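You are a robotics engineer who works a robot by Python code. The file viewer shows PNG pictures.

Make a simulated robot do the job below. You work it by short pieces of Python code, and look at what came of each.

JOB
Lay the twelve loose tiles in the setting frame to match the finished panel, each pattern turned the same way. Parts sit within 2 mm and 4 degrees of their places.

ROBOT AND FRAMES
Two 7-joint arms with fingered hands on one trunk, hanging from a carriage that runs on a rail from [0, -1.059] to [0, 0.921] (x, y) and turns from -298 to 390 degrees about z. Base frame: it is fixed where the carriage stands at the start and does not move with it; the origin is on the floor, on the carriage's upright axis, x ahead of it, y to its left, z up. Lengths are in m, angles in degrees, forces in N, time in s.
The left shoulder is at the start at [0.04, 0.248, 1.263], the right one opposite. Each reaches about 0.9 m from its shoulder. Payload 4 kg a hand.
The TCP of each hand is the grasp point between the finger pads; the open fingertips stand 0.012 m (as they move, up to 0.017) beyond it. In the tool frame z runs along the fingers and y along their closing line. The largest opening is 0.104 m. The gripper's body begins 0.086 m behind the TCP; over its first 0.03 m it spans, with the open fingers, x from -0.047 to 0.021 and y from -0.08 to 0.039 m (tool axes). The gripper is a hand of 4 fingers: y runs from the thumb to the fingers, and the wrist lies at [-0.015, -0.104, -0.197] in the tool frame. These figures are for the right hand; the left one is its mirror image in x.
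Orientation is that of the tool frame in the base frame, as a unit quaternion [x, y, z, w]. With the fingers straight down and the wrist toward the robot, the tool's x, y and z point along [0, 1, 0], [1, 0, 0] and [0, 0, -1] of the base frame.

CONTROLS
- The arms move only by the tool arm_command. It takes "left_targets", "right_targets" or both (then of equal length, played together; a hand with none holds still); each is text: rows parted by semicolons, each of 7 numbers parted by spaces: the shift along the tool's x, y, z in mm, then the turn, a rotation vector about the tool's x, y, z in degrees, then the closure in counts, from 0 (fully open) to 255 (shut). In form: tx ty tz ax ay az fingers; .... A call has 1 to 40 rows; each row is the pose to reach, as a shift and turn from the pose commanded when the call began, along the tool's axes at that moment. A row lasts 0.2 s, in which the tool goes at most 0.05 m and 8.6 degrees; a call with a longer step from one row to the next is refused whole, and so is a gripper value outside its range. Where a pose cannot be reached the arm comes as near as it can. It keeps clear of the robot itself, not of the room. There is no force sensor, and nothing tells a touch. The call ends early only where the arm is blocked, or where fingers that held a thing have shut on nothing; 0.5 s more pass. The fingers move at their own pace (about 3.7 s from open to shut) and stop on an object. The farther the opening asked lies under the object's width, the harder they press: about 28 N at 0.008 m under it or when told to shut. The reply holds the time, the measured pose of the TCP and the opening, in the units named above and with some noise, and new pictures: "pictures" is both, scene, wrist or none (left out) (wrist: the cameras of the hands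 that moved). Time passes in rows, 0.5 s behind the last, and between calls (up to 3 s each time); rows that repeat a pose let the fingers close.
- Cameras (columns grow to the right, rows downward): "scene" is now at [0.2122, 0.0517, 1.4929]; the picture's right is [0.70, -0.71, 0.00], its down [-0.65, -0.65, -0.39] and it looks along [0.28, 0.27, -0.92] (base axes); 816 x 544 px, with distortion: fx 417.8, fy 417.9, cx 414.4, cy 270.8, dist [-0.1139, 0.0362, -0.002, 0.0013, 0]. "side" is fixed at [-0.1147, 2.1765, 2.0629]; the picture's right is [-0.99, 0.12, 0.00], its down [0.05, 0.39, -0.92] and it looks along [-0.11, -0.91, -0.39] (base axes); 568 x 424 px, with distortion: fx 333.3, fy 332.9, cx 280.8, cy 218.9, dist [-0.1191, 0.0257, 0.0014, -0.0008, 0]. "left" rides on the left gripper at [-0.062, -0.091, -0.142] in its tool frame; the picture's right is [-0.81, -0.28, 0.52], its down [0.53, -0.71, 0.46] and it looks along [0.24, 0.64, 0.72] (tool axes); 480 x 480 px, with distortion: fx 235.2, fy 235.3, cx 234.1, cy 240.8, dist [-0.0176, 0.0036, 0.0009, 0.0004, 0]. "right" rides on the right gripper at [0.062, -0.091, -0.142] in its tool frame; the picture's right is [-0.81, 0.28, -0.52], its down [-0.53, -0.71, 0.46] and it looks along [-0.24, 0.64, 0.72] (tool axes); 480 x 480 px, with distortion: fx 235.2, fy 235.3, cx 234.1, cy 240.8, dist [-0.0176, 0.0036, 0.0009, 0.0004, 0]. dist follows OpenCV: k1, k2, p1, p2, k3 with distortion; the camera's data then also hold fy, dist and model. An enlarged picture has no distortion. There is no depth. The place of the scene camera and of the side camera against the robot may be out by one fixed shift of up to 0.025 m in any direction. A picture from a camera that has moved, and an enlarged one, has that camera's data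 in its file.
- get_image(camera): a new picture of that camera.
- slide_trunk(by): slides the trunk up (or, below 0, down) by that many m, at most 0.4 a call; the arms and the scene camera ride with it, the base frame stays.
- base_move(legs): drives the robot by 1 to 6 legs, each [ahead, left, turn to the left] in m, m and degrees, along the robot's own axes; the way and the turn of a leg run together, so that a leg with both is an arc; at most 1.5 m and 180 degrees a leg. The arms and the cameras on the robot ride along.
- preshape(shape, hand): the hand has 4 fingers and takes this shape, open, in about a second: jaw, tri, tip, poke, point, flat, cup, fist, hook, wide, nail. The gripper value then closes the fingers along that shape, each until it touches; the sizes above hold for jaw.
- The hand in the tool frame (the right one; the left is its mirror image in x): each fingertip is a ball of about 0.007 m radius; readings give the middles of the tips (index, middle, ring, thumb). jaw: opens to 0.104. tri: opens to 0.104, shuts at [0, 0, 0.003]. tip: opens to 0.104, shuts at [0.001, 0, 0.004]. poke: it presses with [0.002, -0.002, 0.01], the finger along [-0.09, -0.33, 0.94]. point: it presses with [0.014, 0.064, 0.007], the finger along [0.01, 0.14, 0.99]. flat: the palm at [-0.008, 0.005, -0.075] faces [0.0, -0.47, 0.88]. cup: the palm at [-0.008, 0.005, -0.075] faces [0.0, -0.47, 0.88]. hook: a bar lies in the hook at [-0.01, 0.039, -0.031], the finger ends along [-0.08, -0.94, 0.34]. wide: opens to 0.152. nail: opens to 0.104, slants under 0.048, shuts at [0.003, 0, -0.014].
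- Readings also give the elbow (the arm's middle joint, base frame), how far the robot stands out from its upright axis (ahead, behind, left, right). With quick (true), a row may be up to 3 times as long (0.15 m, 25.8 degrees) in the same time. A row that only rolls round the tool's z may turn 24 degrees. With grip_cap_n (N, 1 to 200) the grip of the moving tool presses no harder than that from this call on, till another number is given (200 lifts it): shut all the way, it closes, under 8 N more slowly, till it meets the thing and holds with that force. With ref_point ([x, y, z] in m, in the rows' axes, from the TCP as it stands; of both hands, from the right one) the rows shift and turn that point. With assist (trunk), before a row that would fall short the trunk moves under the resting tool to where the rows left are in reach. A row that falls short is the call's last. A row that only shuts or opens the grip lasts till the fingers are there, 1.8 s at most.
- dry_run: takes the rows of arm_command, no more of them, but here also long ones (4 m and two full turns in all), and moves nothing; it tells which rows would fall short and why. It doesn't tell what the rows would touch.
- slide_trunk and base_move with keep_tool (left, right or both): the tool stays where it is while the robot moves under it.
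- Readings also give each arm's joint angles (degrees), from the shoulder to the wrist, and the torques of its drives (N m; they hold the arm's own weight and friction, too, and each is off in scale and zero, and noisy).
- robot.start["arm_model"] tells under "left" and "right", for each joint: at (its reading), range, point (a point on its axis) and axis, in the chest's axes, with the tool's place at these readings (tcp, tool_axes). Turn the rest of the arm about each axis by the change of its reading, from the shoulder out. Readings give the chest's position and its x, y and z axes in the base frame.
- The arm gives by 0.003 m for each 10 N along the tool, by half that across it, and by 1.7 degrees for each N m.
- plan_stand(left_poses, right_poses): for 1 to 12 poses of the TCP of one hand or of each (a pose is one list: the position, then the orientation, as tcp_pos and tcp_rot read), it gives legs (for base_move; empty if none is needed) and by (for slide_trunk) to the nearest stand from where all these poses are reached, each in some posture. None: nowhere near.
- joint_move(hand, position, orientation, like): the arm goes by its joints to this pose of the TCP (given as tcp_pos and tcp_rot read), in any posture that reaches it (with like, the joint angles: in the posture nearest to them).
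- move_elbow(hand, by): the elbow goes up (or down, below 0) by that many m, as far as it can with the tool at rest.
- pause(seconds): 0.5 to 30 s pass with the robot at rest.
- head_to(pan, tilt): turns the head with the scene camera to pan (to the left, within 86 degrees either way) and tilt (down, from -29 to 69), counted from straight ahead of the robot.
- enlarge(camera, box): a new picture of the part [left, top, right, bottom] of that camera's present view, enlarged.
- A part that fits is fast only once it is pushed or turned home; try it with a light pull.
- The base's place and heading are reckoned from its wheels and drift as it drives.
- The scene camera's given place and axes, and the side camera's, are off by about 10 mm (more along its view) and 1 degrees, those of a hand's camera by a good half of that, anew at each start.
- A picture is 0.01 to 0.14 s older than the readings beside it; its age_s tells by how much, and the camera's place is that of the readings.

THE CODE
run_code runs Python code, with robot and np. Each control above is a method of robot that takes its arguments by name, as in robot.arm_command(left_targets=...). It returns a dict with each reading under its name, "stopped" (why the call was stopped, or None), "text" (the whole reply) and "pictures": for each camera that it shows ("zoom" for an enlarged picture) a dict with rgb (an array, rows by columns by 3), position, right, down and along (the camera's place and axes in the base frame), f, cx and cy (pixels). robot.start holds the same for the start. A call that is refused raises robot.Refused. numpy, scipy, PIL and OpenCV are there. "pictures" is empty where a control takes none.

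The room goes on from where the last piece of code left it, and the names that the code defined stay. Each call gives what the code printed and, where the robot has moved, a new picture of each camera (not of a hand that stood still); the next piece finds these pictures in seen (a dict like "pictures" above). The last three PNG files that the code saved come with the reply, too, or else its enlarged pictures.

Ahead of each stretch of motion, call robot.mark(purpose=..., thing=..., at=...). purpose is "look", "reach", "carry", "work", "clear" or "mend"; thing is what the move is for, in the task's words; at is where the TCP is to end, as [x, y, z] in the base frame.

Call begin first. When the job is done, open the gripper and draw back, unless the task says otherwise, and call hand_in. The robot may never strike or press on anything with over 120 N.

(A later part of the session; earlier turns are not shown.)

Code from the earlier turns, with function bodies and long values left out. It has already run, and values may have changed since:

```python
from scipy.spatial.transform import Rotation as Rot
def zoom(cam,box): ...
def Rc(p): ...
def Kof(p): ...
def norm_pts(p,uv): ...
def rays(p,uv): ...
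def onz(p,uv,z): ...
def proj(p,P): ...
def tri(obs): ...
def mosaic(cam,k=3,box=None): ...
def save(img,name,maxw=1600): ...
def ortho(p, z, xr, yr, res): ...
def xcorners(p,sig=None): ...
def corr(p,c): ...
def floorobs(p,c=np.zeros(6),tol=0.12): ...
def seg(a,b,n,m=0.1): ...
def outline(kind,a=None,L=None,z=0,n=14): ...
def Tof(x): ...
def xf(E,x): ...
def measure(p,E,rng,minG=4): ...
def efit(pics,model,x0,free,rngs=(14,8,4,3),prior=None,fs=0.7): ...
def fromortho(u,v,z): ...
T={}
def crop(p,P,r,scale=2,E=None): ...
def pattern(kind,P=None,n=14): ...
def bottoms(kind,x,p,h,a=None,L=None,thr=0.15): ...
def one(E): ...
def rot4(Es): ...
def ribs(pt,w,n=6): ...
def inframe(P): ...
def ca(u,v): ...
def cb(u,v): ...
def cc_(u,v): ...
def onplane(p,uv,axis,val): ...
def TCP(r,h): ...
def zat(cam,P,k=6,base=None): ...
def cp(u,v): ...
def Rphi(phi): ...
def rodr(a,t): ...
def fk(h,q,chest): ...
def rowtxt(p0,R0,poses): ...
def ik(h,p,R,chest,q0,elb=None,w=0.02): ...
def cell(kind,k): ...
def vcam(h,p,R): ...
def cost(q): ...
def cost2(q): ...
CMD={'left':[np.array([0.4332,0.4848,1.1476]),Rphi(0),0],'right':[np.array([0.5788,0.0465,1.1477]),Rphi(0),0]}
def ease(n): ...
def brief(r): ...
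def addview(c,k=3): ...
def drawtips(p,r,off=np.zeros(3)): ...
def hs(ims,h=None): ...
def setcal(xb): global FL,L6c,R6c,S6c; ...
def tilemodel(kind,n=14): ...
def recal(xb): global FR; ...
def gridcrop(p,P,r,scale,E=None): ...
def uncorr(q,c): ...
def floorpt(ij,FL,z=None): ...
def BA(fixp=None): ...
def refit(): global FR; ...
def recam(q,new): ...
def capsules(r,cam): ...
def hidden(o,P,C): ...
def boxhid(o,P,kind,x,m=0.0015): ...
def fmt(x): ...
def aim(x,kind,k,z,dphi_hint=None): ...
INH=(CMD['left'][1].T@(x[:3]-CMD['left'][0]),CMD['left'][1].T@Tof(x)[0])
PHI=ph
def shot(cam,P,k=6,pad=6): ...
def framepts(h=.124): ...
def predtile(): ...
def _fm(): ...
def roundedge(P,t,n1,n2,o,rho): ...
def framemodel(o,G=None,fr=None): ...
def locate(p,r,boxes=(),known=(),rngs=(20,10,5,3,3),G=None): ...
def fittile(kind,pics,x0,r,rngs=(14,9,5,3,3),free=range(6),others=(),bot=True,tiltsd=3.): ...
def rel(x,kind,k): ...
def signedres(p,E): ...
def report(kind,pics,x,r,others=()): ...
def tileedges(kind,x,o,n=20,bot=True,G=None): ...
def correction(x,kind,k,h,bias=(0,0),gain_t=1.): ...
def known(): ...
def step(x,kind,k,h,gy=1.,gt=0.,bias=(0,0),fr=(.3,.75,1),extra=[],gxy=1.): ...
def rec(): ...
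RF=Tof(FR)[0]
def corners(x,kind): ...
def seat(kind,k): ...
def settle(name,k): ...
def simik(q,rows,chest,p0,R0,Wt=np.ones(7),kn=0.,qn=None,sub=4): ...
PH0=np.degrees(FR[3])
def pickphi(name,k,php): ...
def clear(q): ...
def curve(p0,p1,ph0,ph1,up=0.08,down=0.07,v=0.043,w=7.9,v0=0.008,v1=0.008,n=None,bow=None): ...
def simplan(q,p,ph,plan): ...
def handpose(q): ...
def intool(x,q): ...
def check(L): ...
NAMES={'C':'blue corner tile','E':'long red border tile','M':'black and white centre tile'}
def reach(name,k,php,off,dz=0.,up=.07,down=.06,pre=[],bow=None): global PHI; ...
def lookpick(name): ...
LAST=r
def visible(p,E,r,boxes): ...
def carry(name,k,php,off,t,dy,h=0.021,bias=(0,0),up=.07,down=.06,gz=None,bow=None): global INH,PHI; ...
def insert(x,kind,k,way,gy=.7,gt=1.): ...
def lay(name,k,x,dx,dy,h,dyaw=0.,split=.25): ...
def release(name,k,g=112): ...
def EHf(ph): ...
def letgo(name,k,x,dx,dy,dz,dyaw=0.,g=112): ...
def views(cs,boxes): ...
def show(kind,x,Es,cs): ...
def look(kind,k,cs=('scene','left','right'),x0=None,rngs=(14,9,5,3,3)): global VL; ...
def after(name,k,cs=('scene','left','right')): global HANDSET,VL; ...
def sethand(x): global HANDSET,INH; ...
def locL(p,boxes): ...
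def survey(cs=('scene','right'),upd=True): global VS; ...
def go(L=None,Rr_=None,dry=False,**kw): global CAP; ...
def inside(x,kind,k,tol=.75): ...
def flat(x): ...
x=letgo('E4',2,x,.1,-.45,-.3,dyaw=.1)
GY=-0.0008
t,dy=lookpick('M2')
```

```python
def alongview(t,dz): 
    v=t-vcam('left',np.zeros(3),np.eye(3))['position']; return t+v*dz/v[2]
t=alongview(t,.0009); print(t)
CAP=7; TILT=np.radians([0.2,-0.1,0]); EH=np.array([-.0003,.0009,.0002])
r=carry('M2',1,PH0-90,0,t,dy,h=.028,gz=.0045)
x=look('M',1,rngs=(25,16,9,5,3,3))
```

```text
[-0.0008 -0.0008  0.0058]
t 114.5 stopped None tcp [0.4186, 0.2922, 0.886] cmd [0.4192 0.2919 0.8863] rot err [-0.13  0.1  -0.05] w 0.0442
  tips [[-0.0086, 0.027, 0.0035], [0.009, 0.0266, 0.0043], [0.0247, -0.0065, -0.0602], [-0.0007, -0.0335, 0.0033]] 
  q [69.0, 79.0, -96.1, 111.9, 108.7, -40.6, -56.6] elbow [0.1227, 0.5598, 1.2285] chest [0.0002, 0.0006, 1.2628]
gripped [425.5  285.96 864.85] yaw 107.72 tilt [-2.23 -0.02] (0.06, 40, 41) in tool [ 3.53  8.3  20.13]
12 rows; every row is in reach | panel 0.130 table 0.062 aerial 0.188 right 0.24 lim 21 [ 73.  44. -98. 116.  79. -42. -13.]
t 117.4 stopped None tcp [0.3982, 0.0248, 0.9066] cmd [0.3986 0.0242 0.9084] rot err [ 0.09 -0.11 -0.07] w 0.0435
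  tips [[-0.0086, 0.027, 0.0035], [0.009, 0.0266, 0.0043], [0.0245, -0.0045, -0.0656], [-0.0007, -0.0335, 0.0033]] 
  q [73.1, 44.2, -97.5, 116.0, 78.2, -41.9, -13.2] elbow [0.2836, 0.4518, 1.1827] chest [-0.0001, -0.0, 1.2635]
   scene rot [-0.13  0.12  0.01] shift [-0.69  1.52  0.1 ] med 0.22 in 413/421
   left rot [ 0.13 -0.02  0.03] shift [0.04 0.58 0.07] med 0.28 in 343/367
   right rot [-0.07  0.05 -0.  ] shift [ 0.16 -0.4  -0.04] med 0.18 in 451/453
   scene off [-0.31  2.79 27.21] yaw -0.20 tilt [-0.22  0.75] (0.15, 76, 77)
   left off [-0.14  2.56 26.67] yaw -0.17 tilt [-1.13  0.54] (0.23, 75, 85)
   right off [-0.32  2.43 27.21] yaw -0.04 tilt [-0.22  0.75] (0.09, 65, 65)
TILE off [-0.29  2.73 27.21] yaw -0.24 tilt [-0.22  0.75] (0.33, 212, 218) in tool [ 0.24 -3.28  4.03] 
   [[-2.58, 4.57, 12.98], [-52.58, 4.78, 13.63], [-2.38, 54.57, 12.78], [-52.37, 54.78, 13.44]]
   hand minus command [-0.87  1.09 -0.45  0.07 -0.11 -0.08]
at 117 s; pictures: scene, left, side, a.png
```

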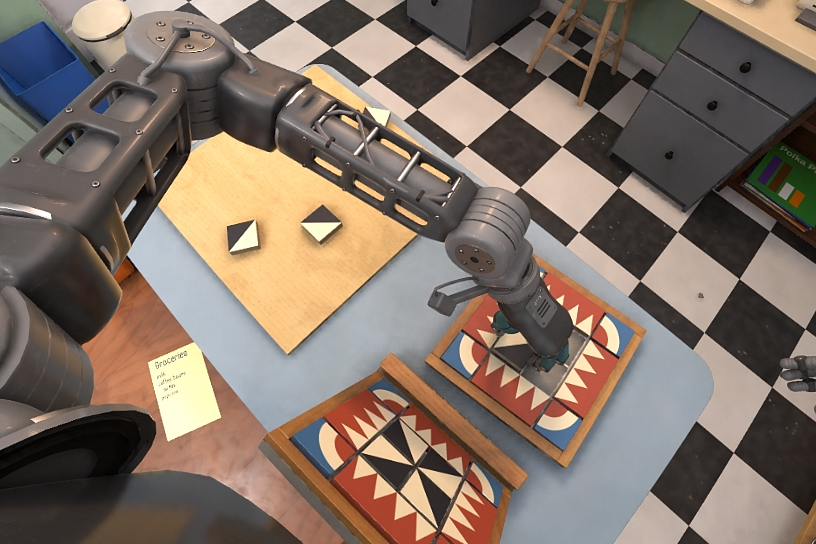

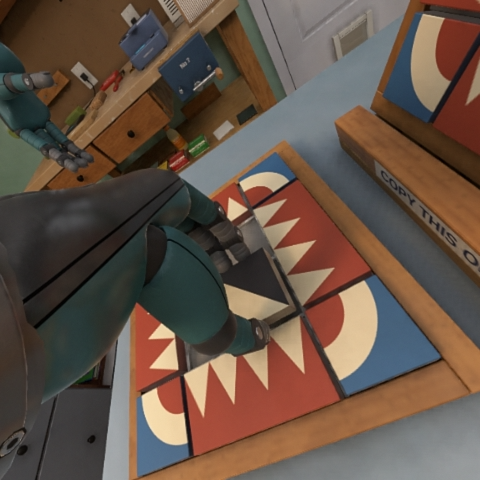

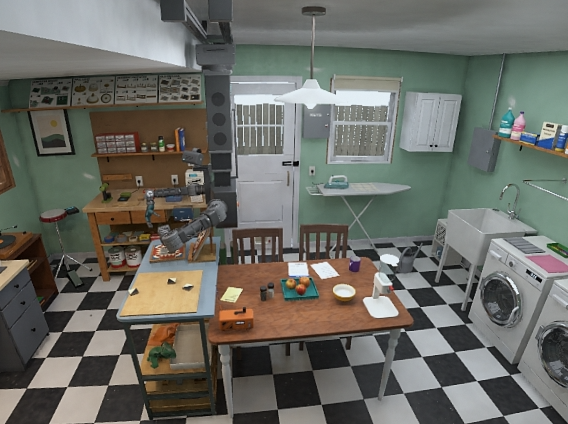

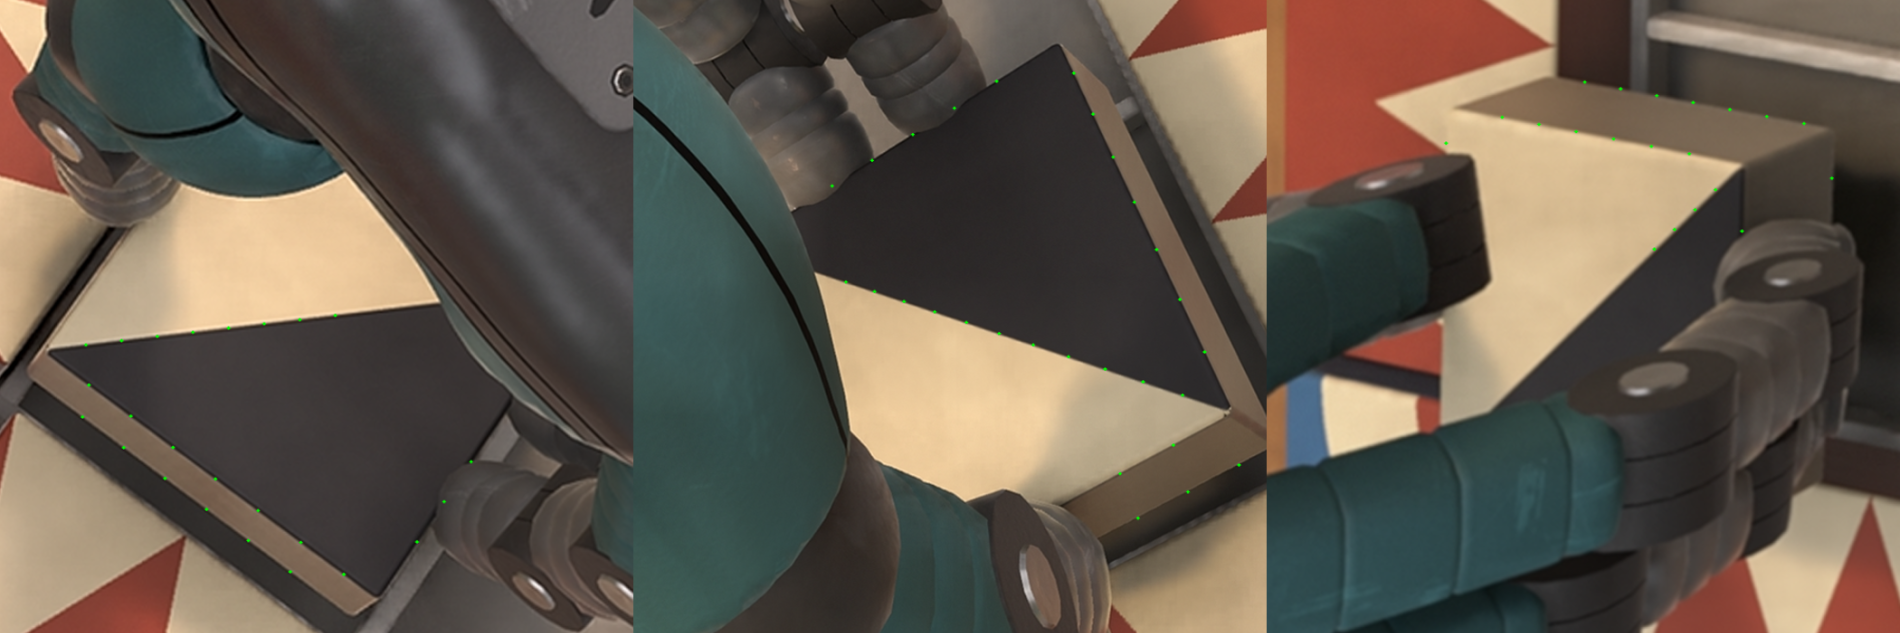

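```python
r=insert(x,'M',1,[(.1,.3,25),(.1,0,21.5),(.1,0,20.2),(.1,0,20.0)],gy=0,gt=0)
x=look('M',1)
```

```text
t 118.3 stopped None tcp [0.399, 0.0219, 0.8994] cmd [0.3993 0.0216 0.9012] rot err [ 0.09 -0.11 -0.07] w 0.0434
  tips [[-0.0086, 0.027, 0.0035], [0.009, 0.0266, 0.0043], [0.0245, -0.0045, -0.0656], [-0.0007, -0.0335, 0.0033]] 
  q [72.4, 43.5, -97.7, 115.1, 77.6, -41.4, -13.3] elbow [0.2843, 0.4499, 1.1836] chest [-0.0001, -0.0, 1.2635]
   scene rot [-0.15  0.12  0.02] shift [-0.42  1.74  0.21] med 0.22 in 416/423
   left rot [ 0.08 -0.01  0.04] shift [ 0.05  0.11 -0.07] med 0.26 in 338/363
   right rot [-0.07  0.06 -0.01] shift [ 0.09 -0.42 -0.08] med 0.17 in 445/446
   scene off [ 0.22  0.57 20.22] yaw -0.00 tilt [-0.3   0.71] (0.13, 76, 76)
   left off [ 0.22  0.5  20.09] yaw 0.06 tilt [-0.95  0.56] (0.22, 75, 86)
   right off [ 0.21  0.29 20.22] yaw 0.10 tilt [-0.3   0.71] (0.1, 63, 63)
TILE off [ 0.22  0.48 20.22] yaw -0.04 tilt [-0.3   0.71] (0.32, 212, 216) in tool [ 0.23 -3.16  4.19] 
   [[-1.97, 2.38, 6.04], [-51.97, 2.42, 6.67], [-1.94, 52.38, 5.78], [-51.93, 52.42, 6.4]]
   hand minus command [-0.81  1.7  -0.07  0.07 -0.12 -0.07]
at 118 s; pictures: scene, left, side, a.png
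```

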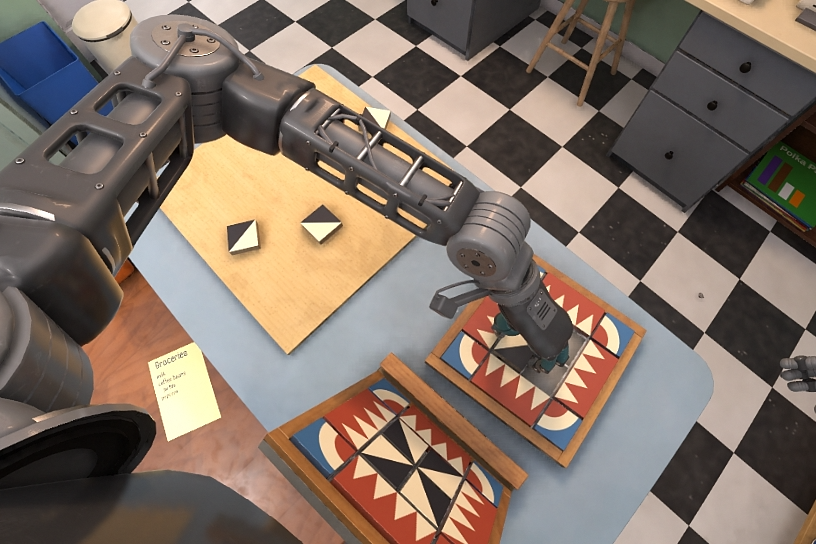

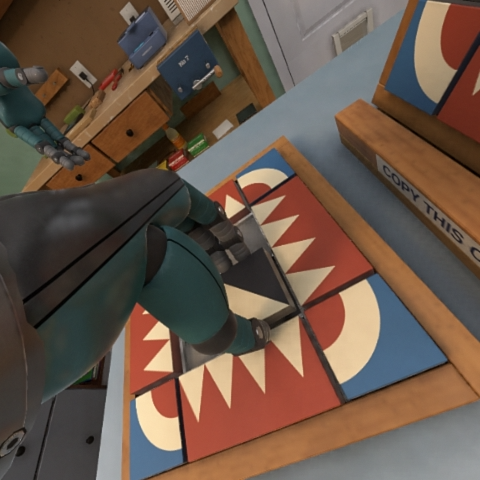

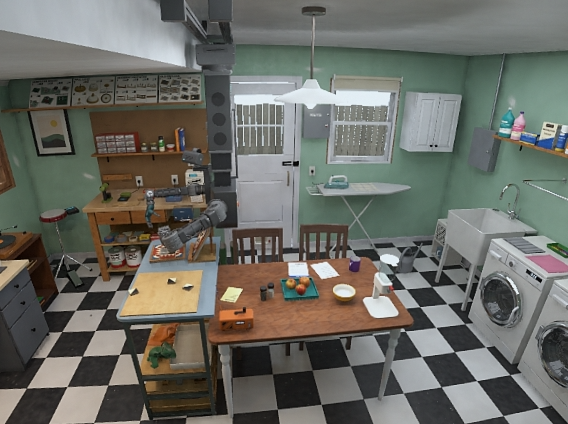

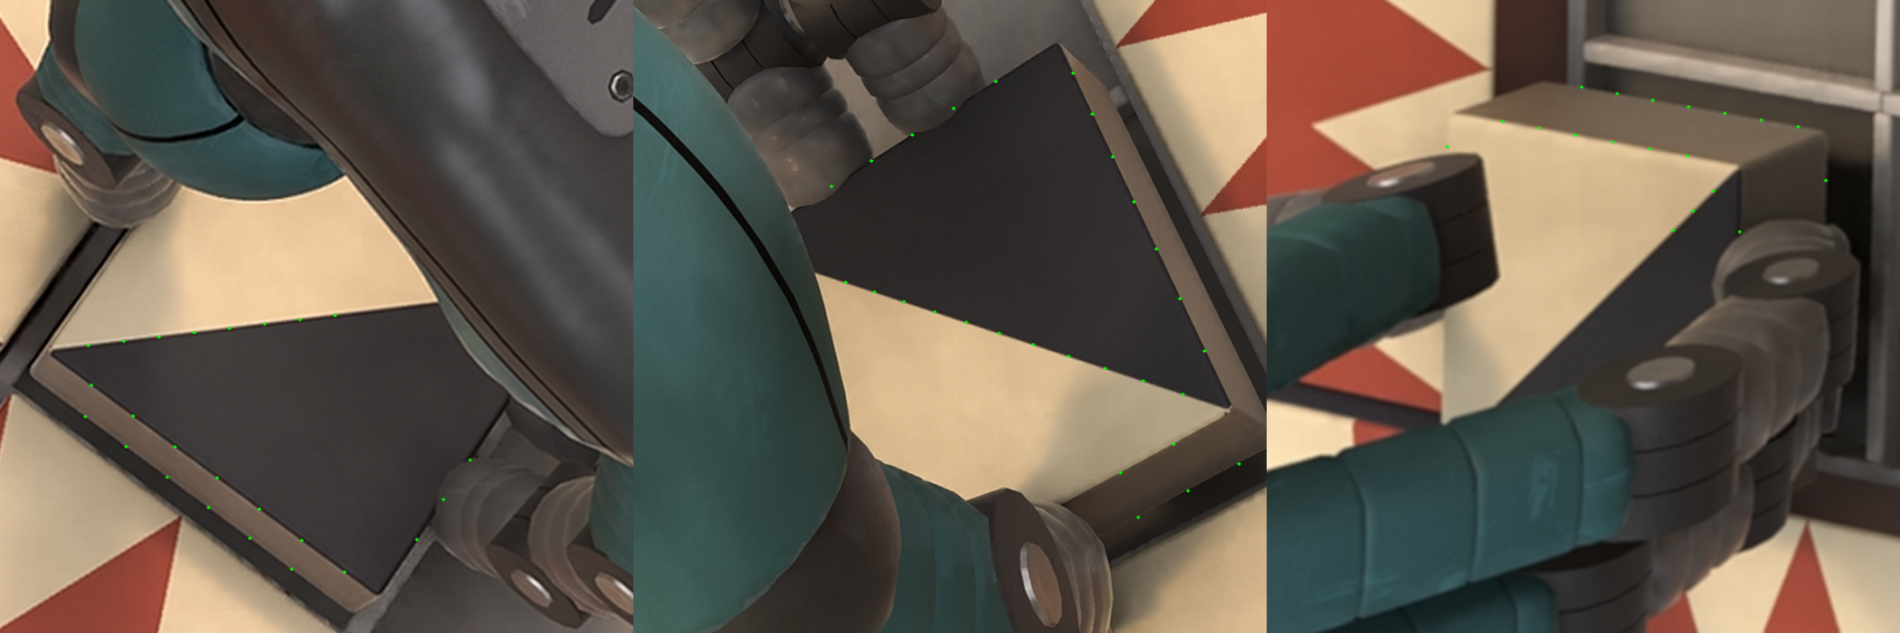

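```python
sethand(x); lay('M2',1,x,0,-.4,19.3,split=.6)
x=look('M',1)
if inside(x,'M',1,.45): x=release('M2',1)
```

```text
t 118.8 stopped None tcp [0.3996, 0.0211, 0.9006] cmd [0.3993 0.0212 0.9002] rot err [ 0.09 -0.11 -0.07] w 0.0434
  tips [[-0.0086, 0.027, 0.0035], [0.009, 0.0266, 0.0043], [0.0245, -0.0045, -0.0656], [-0.0007, -0.0335, 0.0033]] 
  q [72.3, 43.3, -97.7, 114.9, 77.6, -41.4, -13.4] elbow [0.2829, 0.4481, 1.1823] chest [-0.0001, -0.0, 1.2635]
   scene rot [-0.13  0.13  0.01] shift [-0.77  1.66  0.05] med 0.22 in 415/423
   left rot [ 0.05 -0.07  0.08] shift [-0.07  0.23 -0.47] med 0.32 in 342/365
   right rot [-0.07  0.05 -0.  ] shift [ 0.16 -0.43 -0.11] med 0.17 in 443/445
   scene off [ 0.78 -0.06 19.38] yaw 0.19 tilt [-0.26  0.64] (0.15, 77, 78)
   left off [ 0.61  0.17 19.85] yaw 0.20 tilt [-0.36  0.46] (0.18, 68, 86)
   right off [ 0.76 -0.33 19.38] yaw 0.20 tilt [-0.26  0.64] (0.09, 66, 66)
TILE off [ 0.78 -0.15 19.38] yaw 0.09 tilt [-0.26  0.64] (0.32, 215, 220) in tool [ 0.17 -3.25  4.21] 
   [[-1.34, 1.82, 5.22], [-51.34, 1.75, 5.78], [-1.42, 51.82, 4.99], [-51.42, 51.75, 5.55]]
   hand minus command [-0.17  1.46  0.02  0.09 -0.12 -0.07]
at 119 s; pictures: scene, side, a.png
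```

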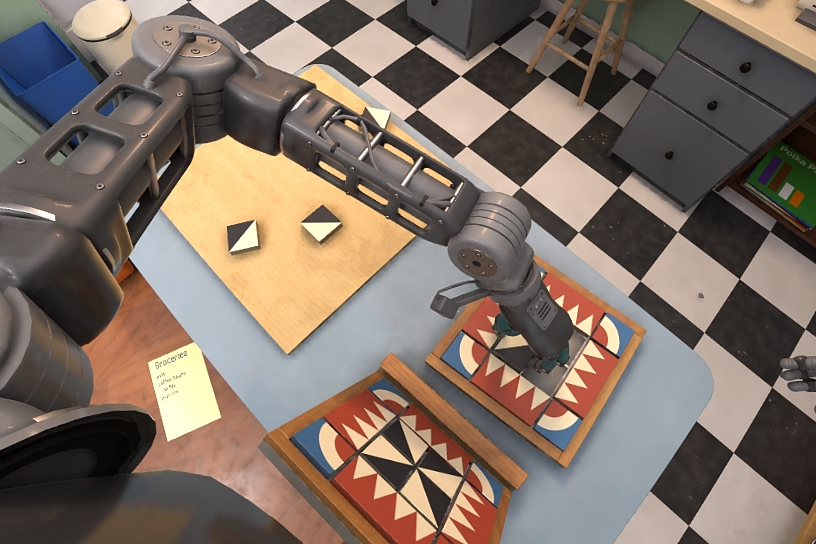

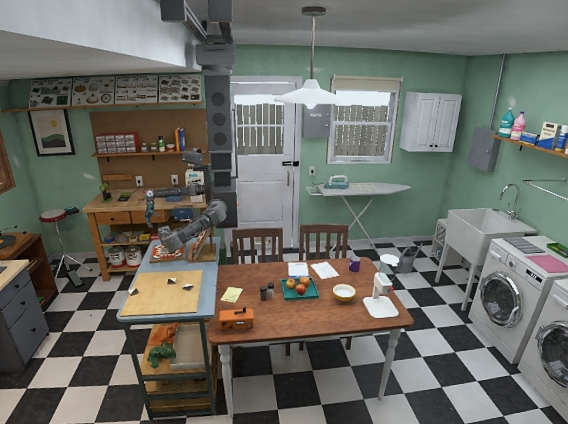

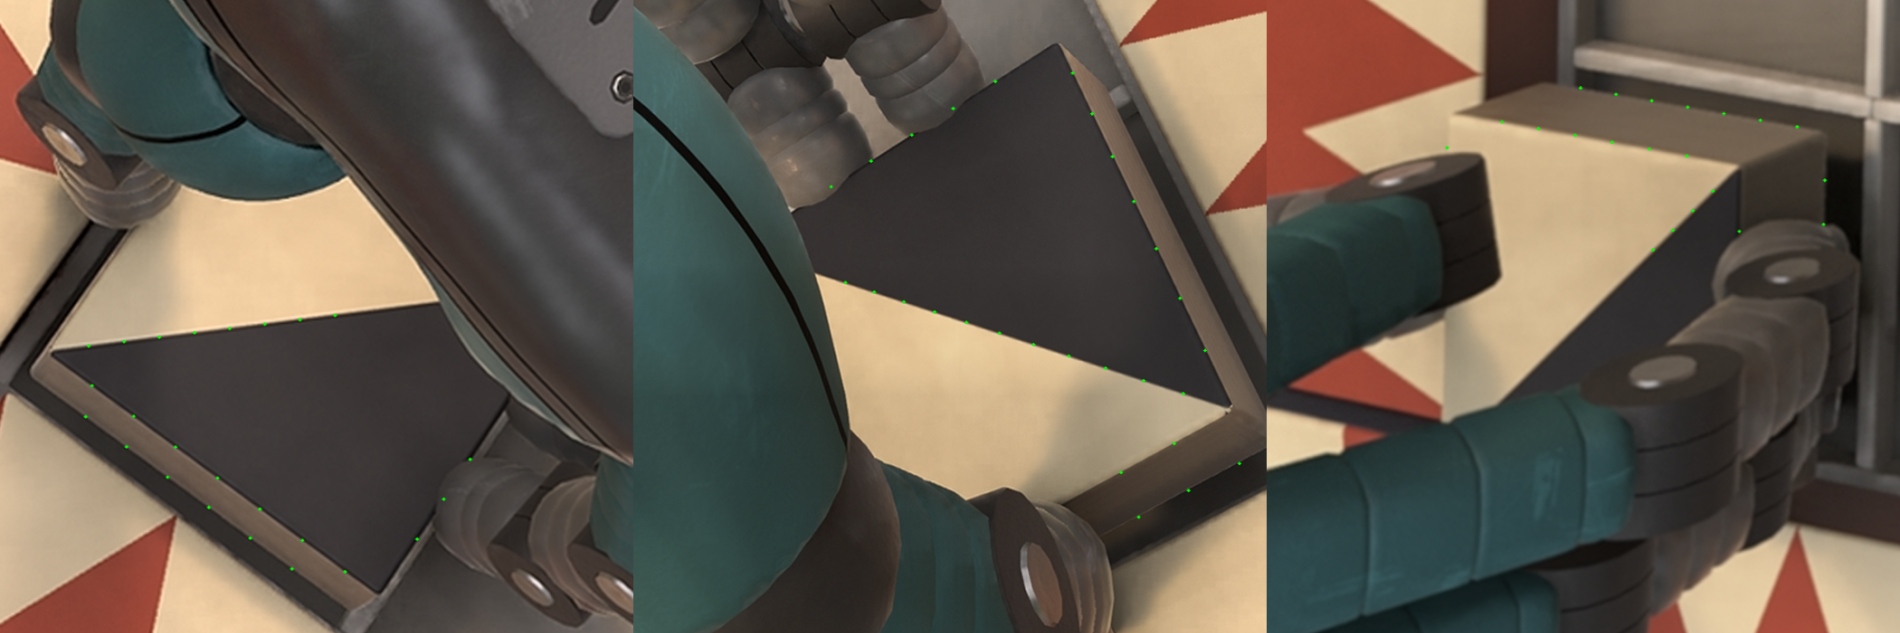

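```python
sethand(x); lay('M2',1,x,-.5,0,19.3,split=1)
x=look('M',1)
if inside(x,'M',1,.5): x=release('M2',1)
```

```text
t 119.3 stopped None tcp [0.3994, 0.0204, 0.9006] cmd [0.3988 0.0211 0.9002] rot err [ 0.09 -0.23 -0.07] w 0.0434
  tips [[-0.0086, 0.027, 0.0035], [0.009, 0.0266, 0.0043], [0.0245, -0.0045, -0.0656], [-0.0007, -0.0335, 0.0033]] 
  q [72.3, 43.2, -97.7, 114.9, 77.4, -41.4, -13.2] elbow [0.2848, 0.4469, 1.1832] chest [-0.0001, -0.0, 1.2635]
   scene rot [-0.13  0.12  0.01] shift [-0.72  1.59  0.19] med 0.22 in 410/419
   left rot [ 0.12  0.05 -0.01] shift [ 0.4   0.54 -0.09] med 0.30 in 342/366
   right rot [-0.07  0.05 -0.  ] shift [ 0.14 -0.43 -0.12] med 0.18 in 443/444
   scene off [ 0.21 -0.66 19.35] yaw 0.07 tilt [-0.49  0.68] (0.15, 77, 78)
   left off [ 0.27 -0.66 19.28] yaw 0.18 tilt [-0.9  0.5] (0.23, 73, 86)
   right off [ 0.21 -0.86 19.35] yaw 0.29 tilt [-0.49  0.68] (0.11, 65, 65)
TILE off [ 0.23 -0.68 19.35] yaw 0.11 tilt [-0.49  0.68] (0.28, 214, 221) in tool [ 0.14 -3.21  4.29] 
   [[-1.89, 1.25, 5.27], [-51.89, 1.16, 5.86], [-1.99, 51.25, 4.85], [-51.98, 51.16, 5.44]]
   hand minus command [-0.14  0.96  0.15  0.15 -0.15 -0.07]
at 119 s; pictures: scene, side, a.png
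```

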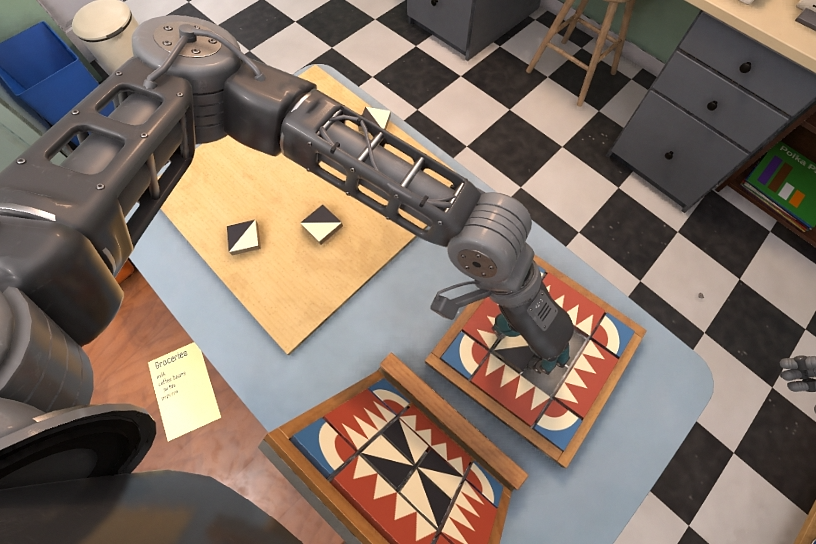

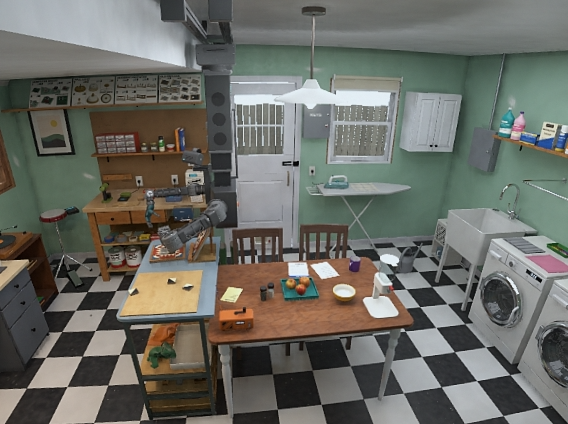

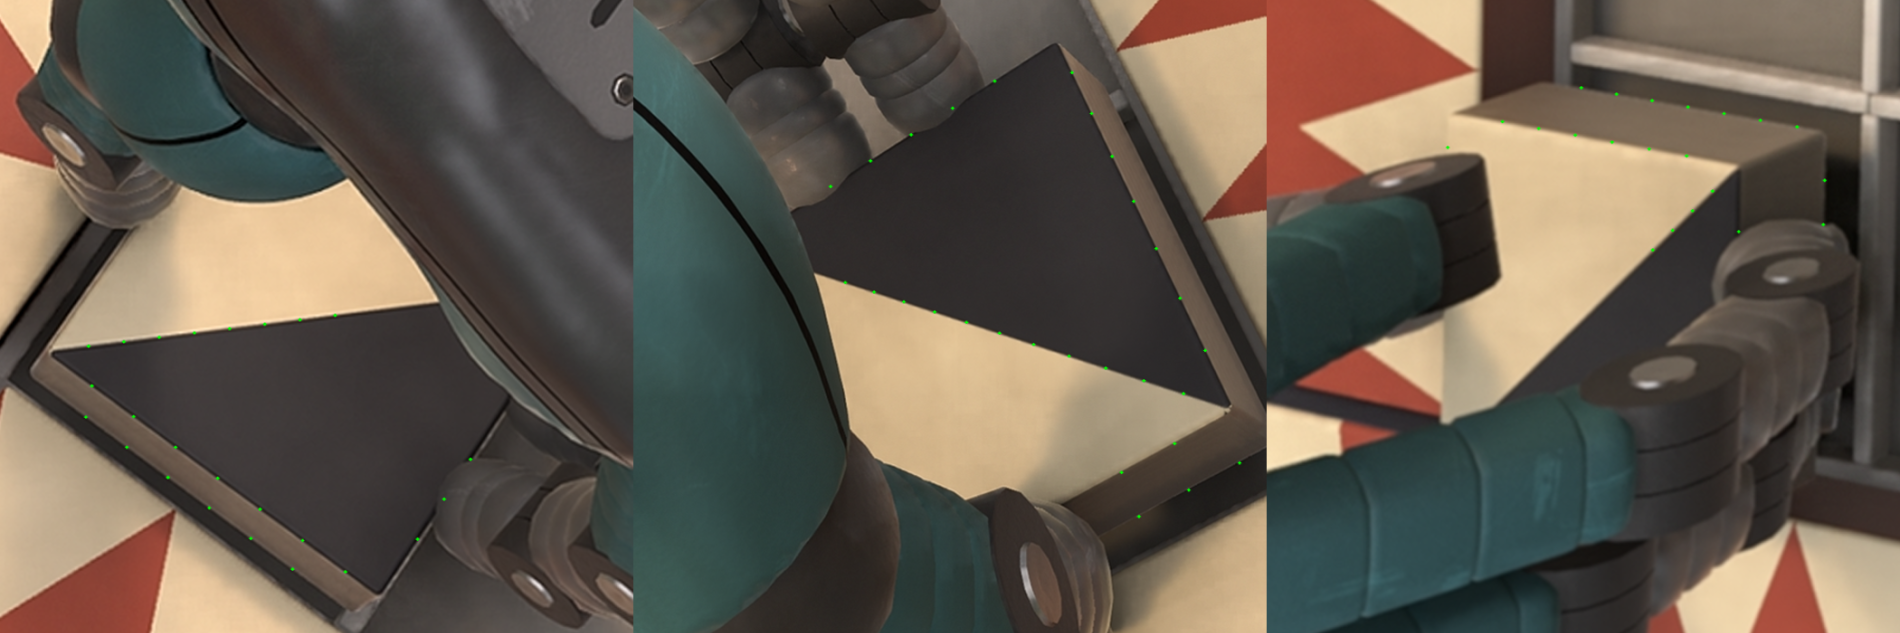

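```python
x=letgo('M2',1,x,0,.5,-.2)
```

```text
t 120.8 stopped None tcp [0.3993, 0.0227, 0.8996] cmd [0.3988 0.0216 0.9   ] rot err [ 0.09 -0.11 -0.07] w 0.0627
  tips [[-0.0094, 0.0358, 0.0038], [0.0092, 0.036, 0.0041], [0.0253, -0.008, -0.0555], [0.0003, -0.0413, 0.0029]] 
  q [72.3, 43.4, -97.7, 115.0, 77.5, -41.4, -13.3] elbow [0.2843, 0.4485, 1.1809] chest [-0.0001, -0.0, 1.2635]
M2 RESTS off [-0.3   0.58 10.07] yaw -0.01 tilt [-0.38 -0.1 ] (0.29, 187, 195)
   hand minus command [-0.1   1.22  0.08  0.12 -0.12 -0.06]
at 121 s; pictures: scene, left, side, a.png
```

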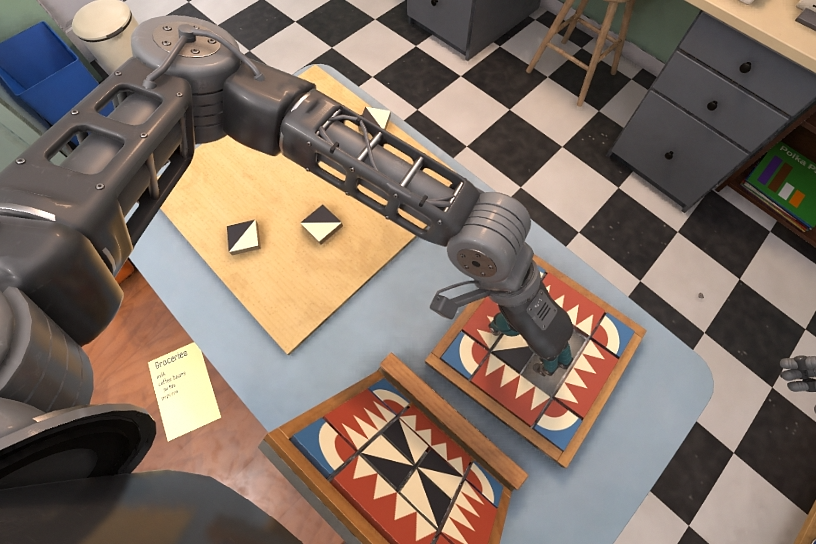

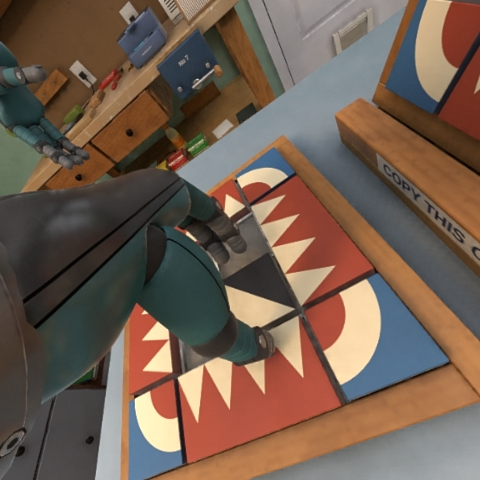

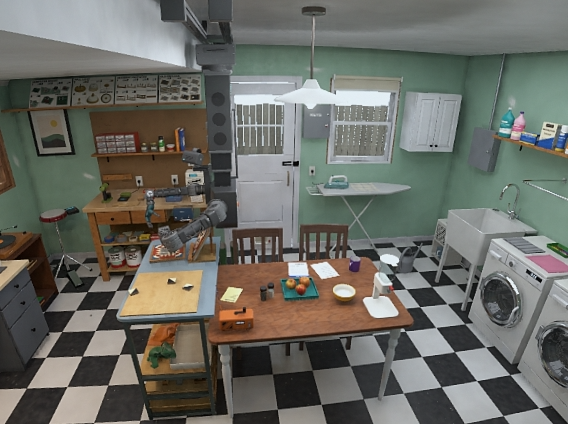

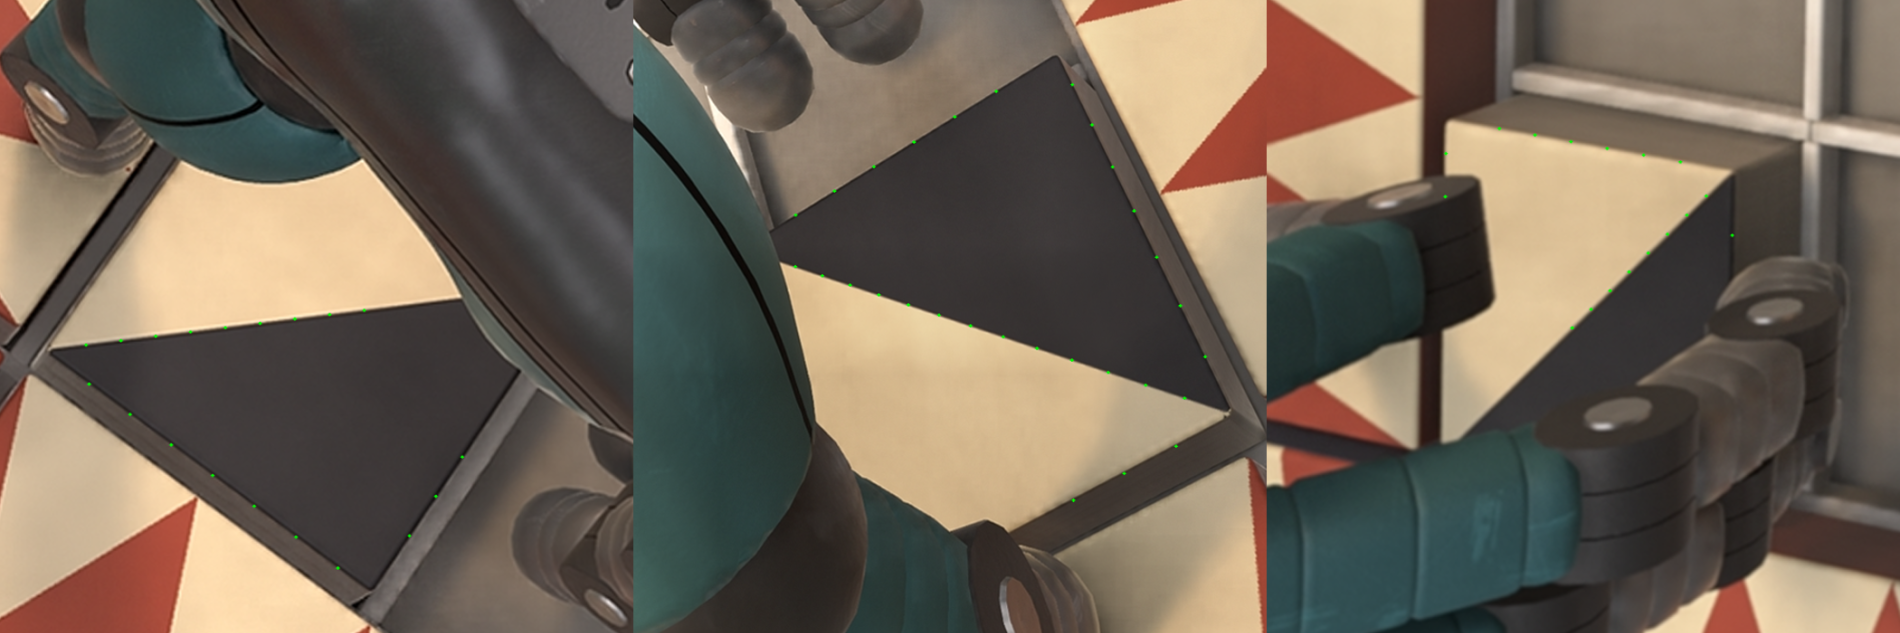

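```python
EH=EHf(pickphi('M1',0,PH0-90))+[-.0005,0,-.0008]
r=reach('M1',0,PH0-90,0,dz=.002)
t,dy=lookpick('M1'); survey()
```

```text
17 rows; every row is in reach | panel 0.130 table 0.054 aerial 0.202 right 0.24 lim 26 [ 67.  67. -87.  64. 129. -57. -80.]
t 124.7 stopped None tcp [0.5518, 0.4852, 0.8866] cmd [0.5519 0.486  0.8879] rot err [-0.06  0.22 -0.25] w 0.0668
  tips [[-0.009, 0.04, 0.0038], [0.0085, 0.0407, 0.0043], [0.0252, -0.0067, -0.0556], [0.0003, -0.0413, 0.0029]] 
  q [66.6, 67.1, -86.1, 64.3, 128.4, -57.7, -79.9] elbow [0.184, 0.5349, 1.2063] chest [0.0002, -0.0001, 1.2643]
left [551.02 486.19 881.94] yaw 31.06 tilt [0. 0.] (0.05, 71, 76) 
scene [551.39 488.46 880.95] yaw 31.01 tilt [0. 0.] (0.2, 119, 120) 
in tool [-0.01 -1.08  5.51] yaw 0.27 implied hand-cmd [-0.6   0.43 -1.39]
   scene rot [-0.23  0.01  0.07] shift [1.17 1.36 0.8 ] med 0.16 in 121/121
   right rot [-0.05  0.08  0.01] shift [-0.01 -0.5   0.23] med 0.06 in 83/83
C1 off [ 0.22  0.34 10.21] yaw -0.14 tilt [-0.16  0.18] (0.19, 245, 245)
C2 off [-0.1  -0.14 10.32] yaw 0.49 tilt [-0.21  0.21] (0.21, 225, 225)
C3 off [ 0.71 -0.2  10.32] yaw 0.08 tilt [-0.19  0.13] (0.27, 244, 245)
C4 off [ 0.4   0.26 10.41] yaw -0.38 tilt [-0.19  0.09] (0.26, 245, 245)
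E3 off [ 0.3   0.32 10.33] yaw 0.04 tilt [-0.15  0.16] (0.18, 285, 285)
E2 off [ 0.54 -0.59 10.15] yaw 0.08 tilt [0.11 0.11] (0.17, 240, 265)
E1 off [ 0.28  0.32 10.24] yaw 0.06 tilt [-0.    0.07] (0.2, 252, 265)
E4 off [ 0.59  0.54 10.26] yaw -0.01 tilt [-0.03 -0.01] (0.27, 256, 265)
M2 off [-0.22  0.31 10.34] yaw 0.01 tilt [ 0.12 -0.03] (0.24, 206, 225)
at 125 s; pictures: scene, left, side, a.png
```

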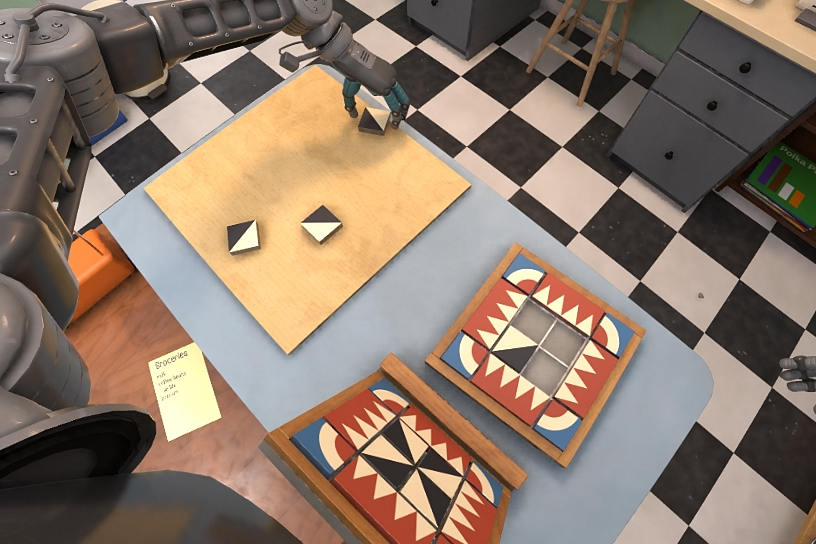

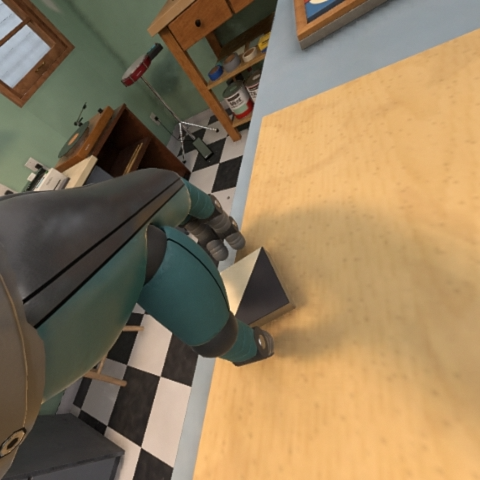

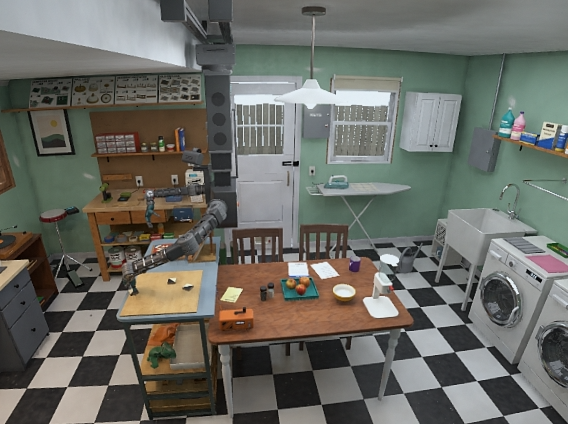

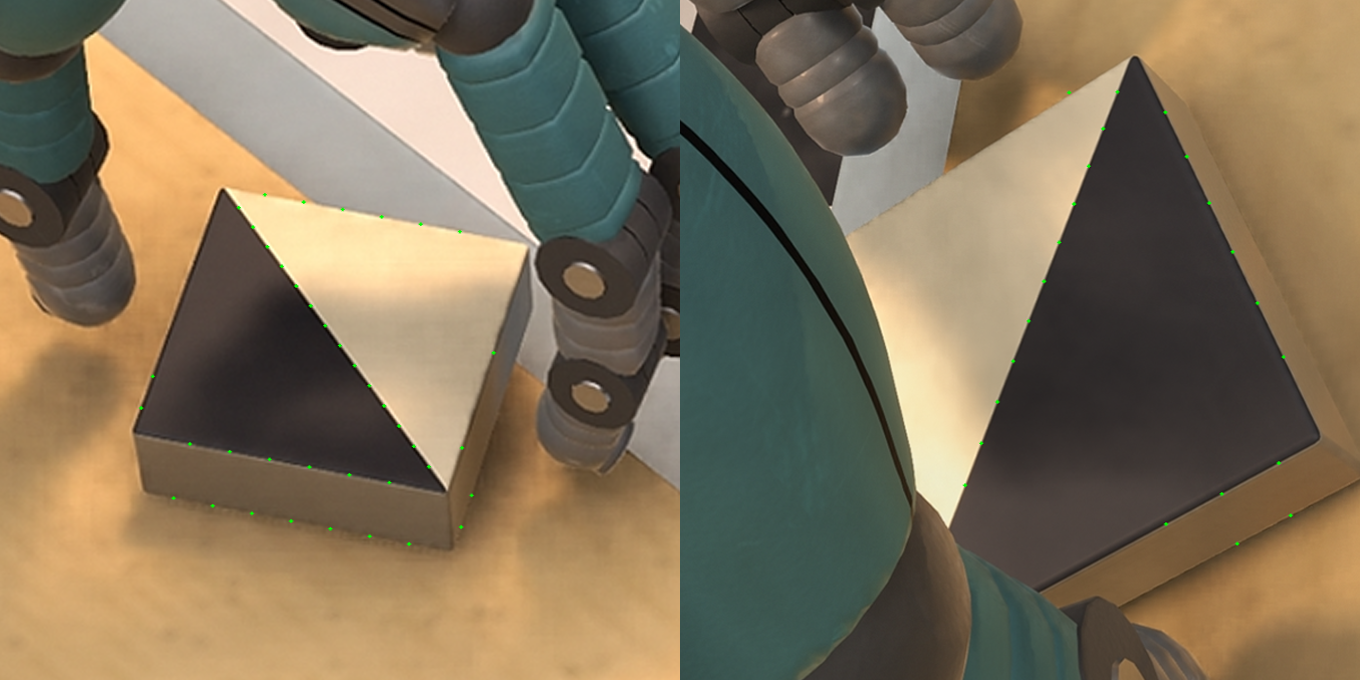

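```python
def carry(name,k,php,off,t,dy,h=0.021,bias=(0,0),up=.07,down=.06,gz=None,bow=None):
    global PHI,INH
    kind=name[0]; p0,R0,g0=CMD['left']; a=PHI+(dy if abs(dy)>.4 else 0); Ra=Rphi(a); d=R0@t-Ra@[off,GY,gz]; g=p0+d
    n=1 if np.linalg.norm(d)<.004 else 3
    L=[(p0+d*[min(1,1.5*e),min(1,1.5*e),e],Ra,g0+(108-g0)*e) for e in ease(n)]+[(g,Ra,255)]
    robot.mark(purpose='reach',thing=NAMES[kind],at=g.tolist()); r=go(L)
    if r['stopped'] or not .040<r['left_grip_width']<.050: print('grip?'); return
    tp_=np.array(r['left_fingertips']); INH=(np.array([off,(tp_[0,1]+tp_[1,1])/4+tp_[3,1]/2+.0002,gz-.0004]),Ra.T@Rot.from_euler('z',T[name][3]).as_matrix())
    x0=predtile(); pL=shot('left',xf(tilemodel(kind,3)*[1.5,1.4,1,1,1,1],x0)[:,:3]); ph_,Rh=handpose(pL); x0[:3]=ph_+Rh@INH[0]
    x,q,_=fittile(kind,[pL],x0,LAST,rngs=(16,10,6,4,3,3),free=[0,1,3],bot=False); print('gripped',fmt(x),q,'in tool',(intool(x,pL)*1000).round(2))
    if q[1]>25 and np.linalg.norm(intool(x,pL)-INH[0])<.003: INH=(intool(x,pL),Rh.T@Tof(x)[0])
    c,ang=cell(kind,k); Rt=Rphi(php)@INH[1]; php+=(np.degrees(ang-np.arctan2(Rt[1,0],Rt[0,0]))+180)%360-180
    goal=c+RF@[bias[0],bias[1],h]-Rphi(php)@INH[0]-EH
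    pa=curve(g,goal,a,php,up=up,down=down,bow=bow); L=[(p,Rphi(v)@Rot.from_rotvec(-TILT*min(1,i/(len(pa)-4))).as_matrix(),255) for i,(p,v) in enumerate(pa)]
    PHI=a
    if not check(L): return
    robot.mark(purpose='carry',thing=NAMES[kind],at=(goal-[0,0,h-.019]).tolist()); r=go(L); PHI=php; return r
t=alongview(t,.0004); EH=np.array([-.0003,.0013,0.]); GY=-.0012; TILT=np.radians([0.1,-0.3,0])
r=carry('M1',0,PH0-90,0,t,dy,h=.028,gz=.0047)
x=look('M',0,rngs=(20,14,9,5,3,3))
```

```text
t 126.4 stopped None tcp [0.552, 0.4848, 0.8869] cmd [0.5522 0.4857 0.8866] rot err [ 0.05  0.25 -0.25] w 0.0444
  tips [[-0.009, 0.028, 0.004], [0.0085, 0.0277, 0.004], [0.0244, -0.0067, -0.0599], [0.0001, -0.0313, 0.0031]] 
  q [66.5, 67.0, -86.1, 64.2, 128.4, -57.6, -79.9] elbow [0.1851, 0.5358, 1.2038] chest [0.0002, -0.0001, 1.2643]
gripped [549.83 486.17 881.74] yaw 31.05 tilt [0. 0.] (0.15, 63, 70) in tool [-0.06 -1.57  4.3 ]
16 rows; every row is in reach | panel 0.141 table 0.061 aerial 0.205 right 0.22 lim 35 [ 75.  41. -96. 106.  89. -42. -24.]
t 130.1 stopped None tcp [0.4532, 0.0285, 0.9085] cmd [0.4524 0.0291 0.909 ] rot err [-0.37 -0.06  0.08] w 0.0444
  tips [[-0.009, 0.028, 0.004], [0.0076, 0.0275, 0.004], [0.0253, -0.0055, -0.0658], [0.0001, -0.0313, 0.0031]] 
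  q [75.0, 41.2, -96.8, 105.7, 89.0, -41.8, -24.7] elbow [0.2933, 0.4428, 1.1894] chest [-0.0002, -0.0016, 1.2621]
   scene rot [-0.16  0.11  0.02] shift [-0.34  1.67  0.2 ] med 0.25 in 487/496
   left rot [ 0.13 -0.08  0.11] shift [-0.03  0.11 -0.47] med 0.34 in 413/437
   right rot [-0.05  0.06  0.01] shift [-0.18 -0.45 -0.02] med 0.19 in 545/545
   scene off [ 0.67  0.26 26.83] yaw 0.01 tilt [-0.98 -0.38] (0.07, 76, 87)
   left off [ 0.37  0.95 27.8 ] yaw 0.15 tilt [-0.61 -0.11] (0.16, 73, 83)
   right off [ 0.75  0.4  26.83] yaw 0.02 tilt [-0.98 -0.38] (0.2, 51, 52)
TILE off [ 0.72  0.42 26.83] yaw 0.04 tilt [-0.98 -0.38] (0.33, 196, 212) in tool [ 0.27 -1.36  5.09] 
   [[2.83, 2.16, 13.09], [2.8, 52.16, 12.23], [52.83, 2.2, 13.42], [52.8, 52.19, 12.57]]
   hand minus command [-0.01  2.   -0.37 -0.34 -0.09  0.02]
at 130 s; pictures: scene, left, side, a.png
```

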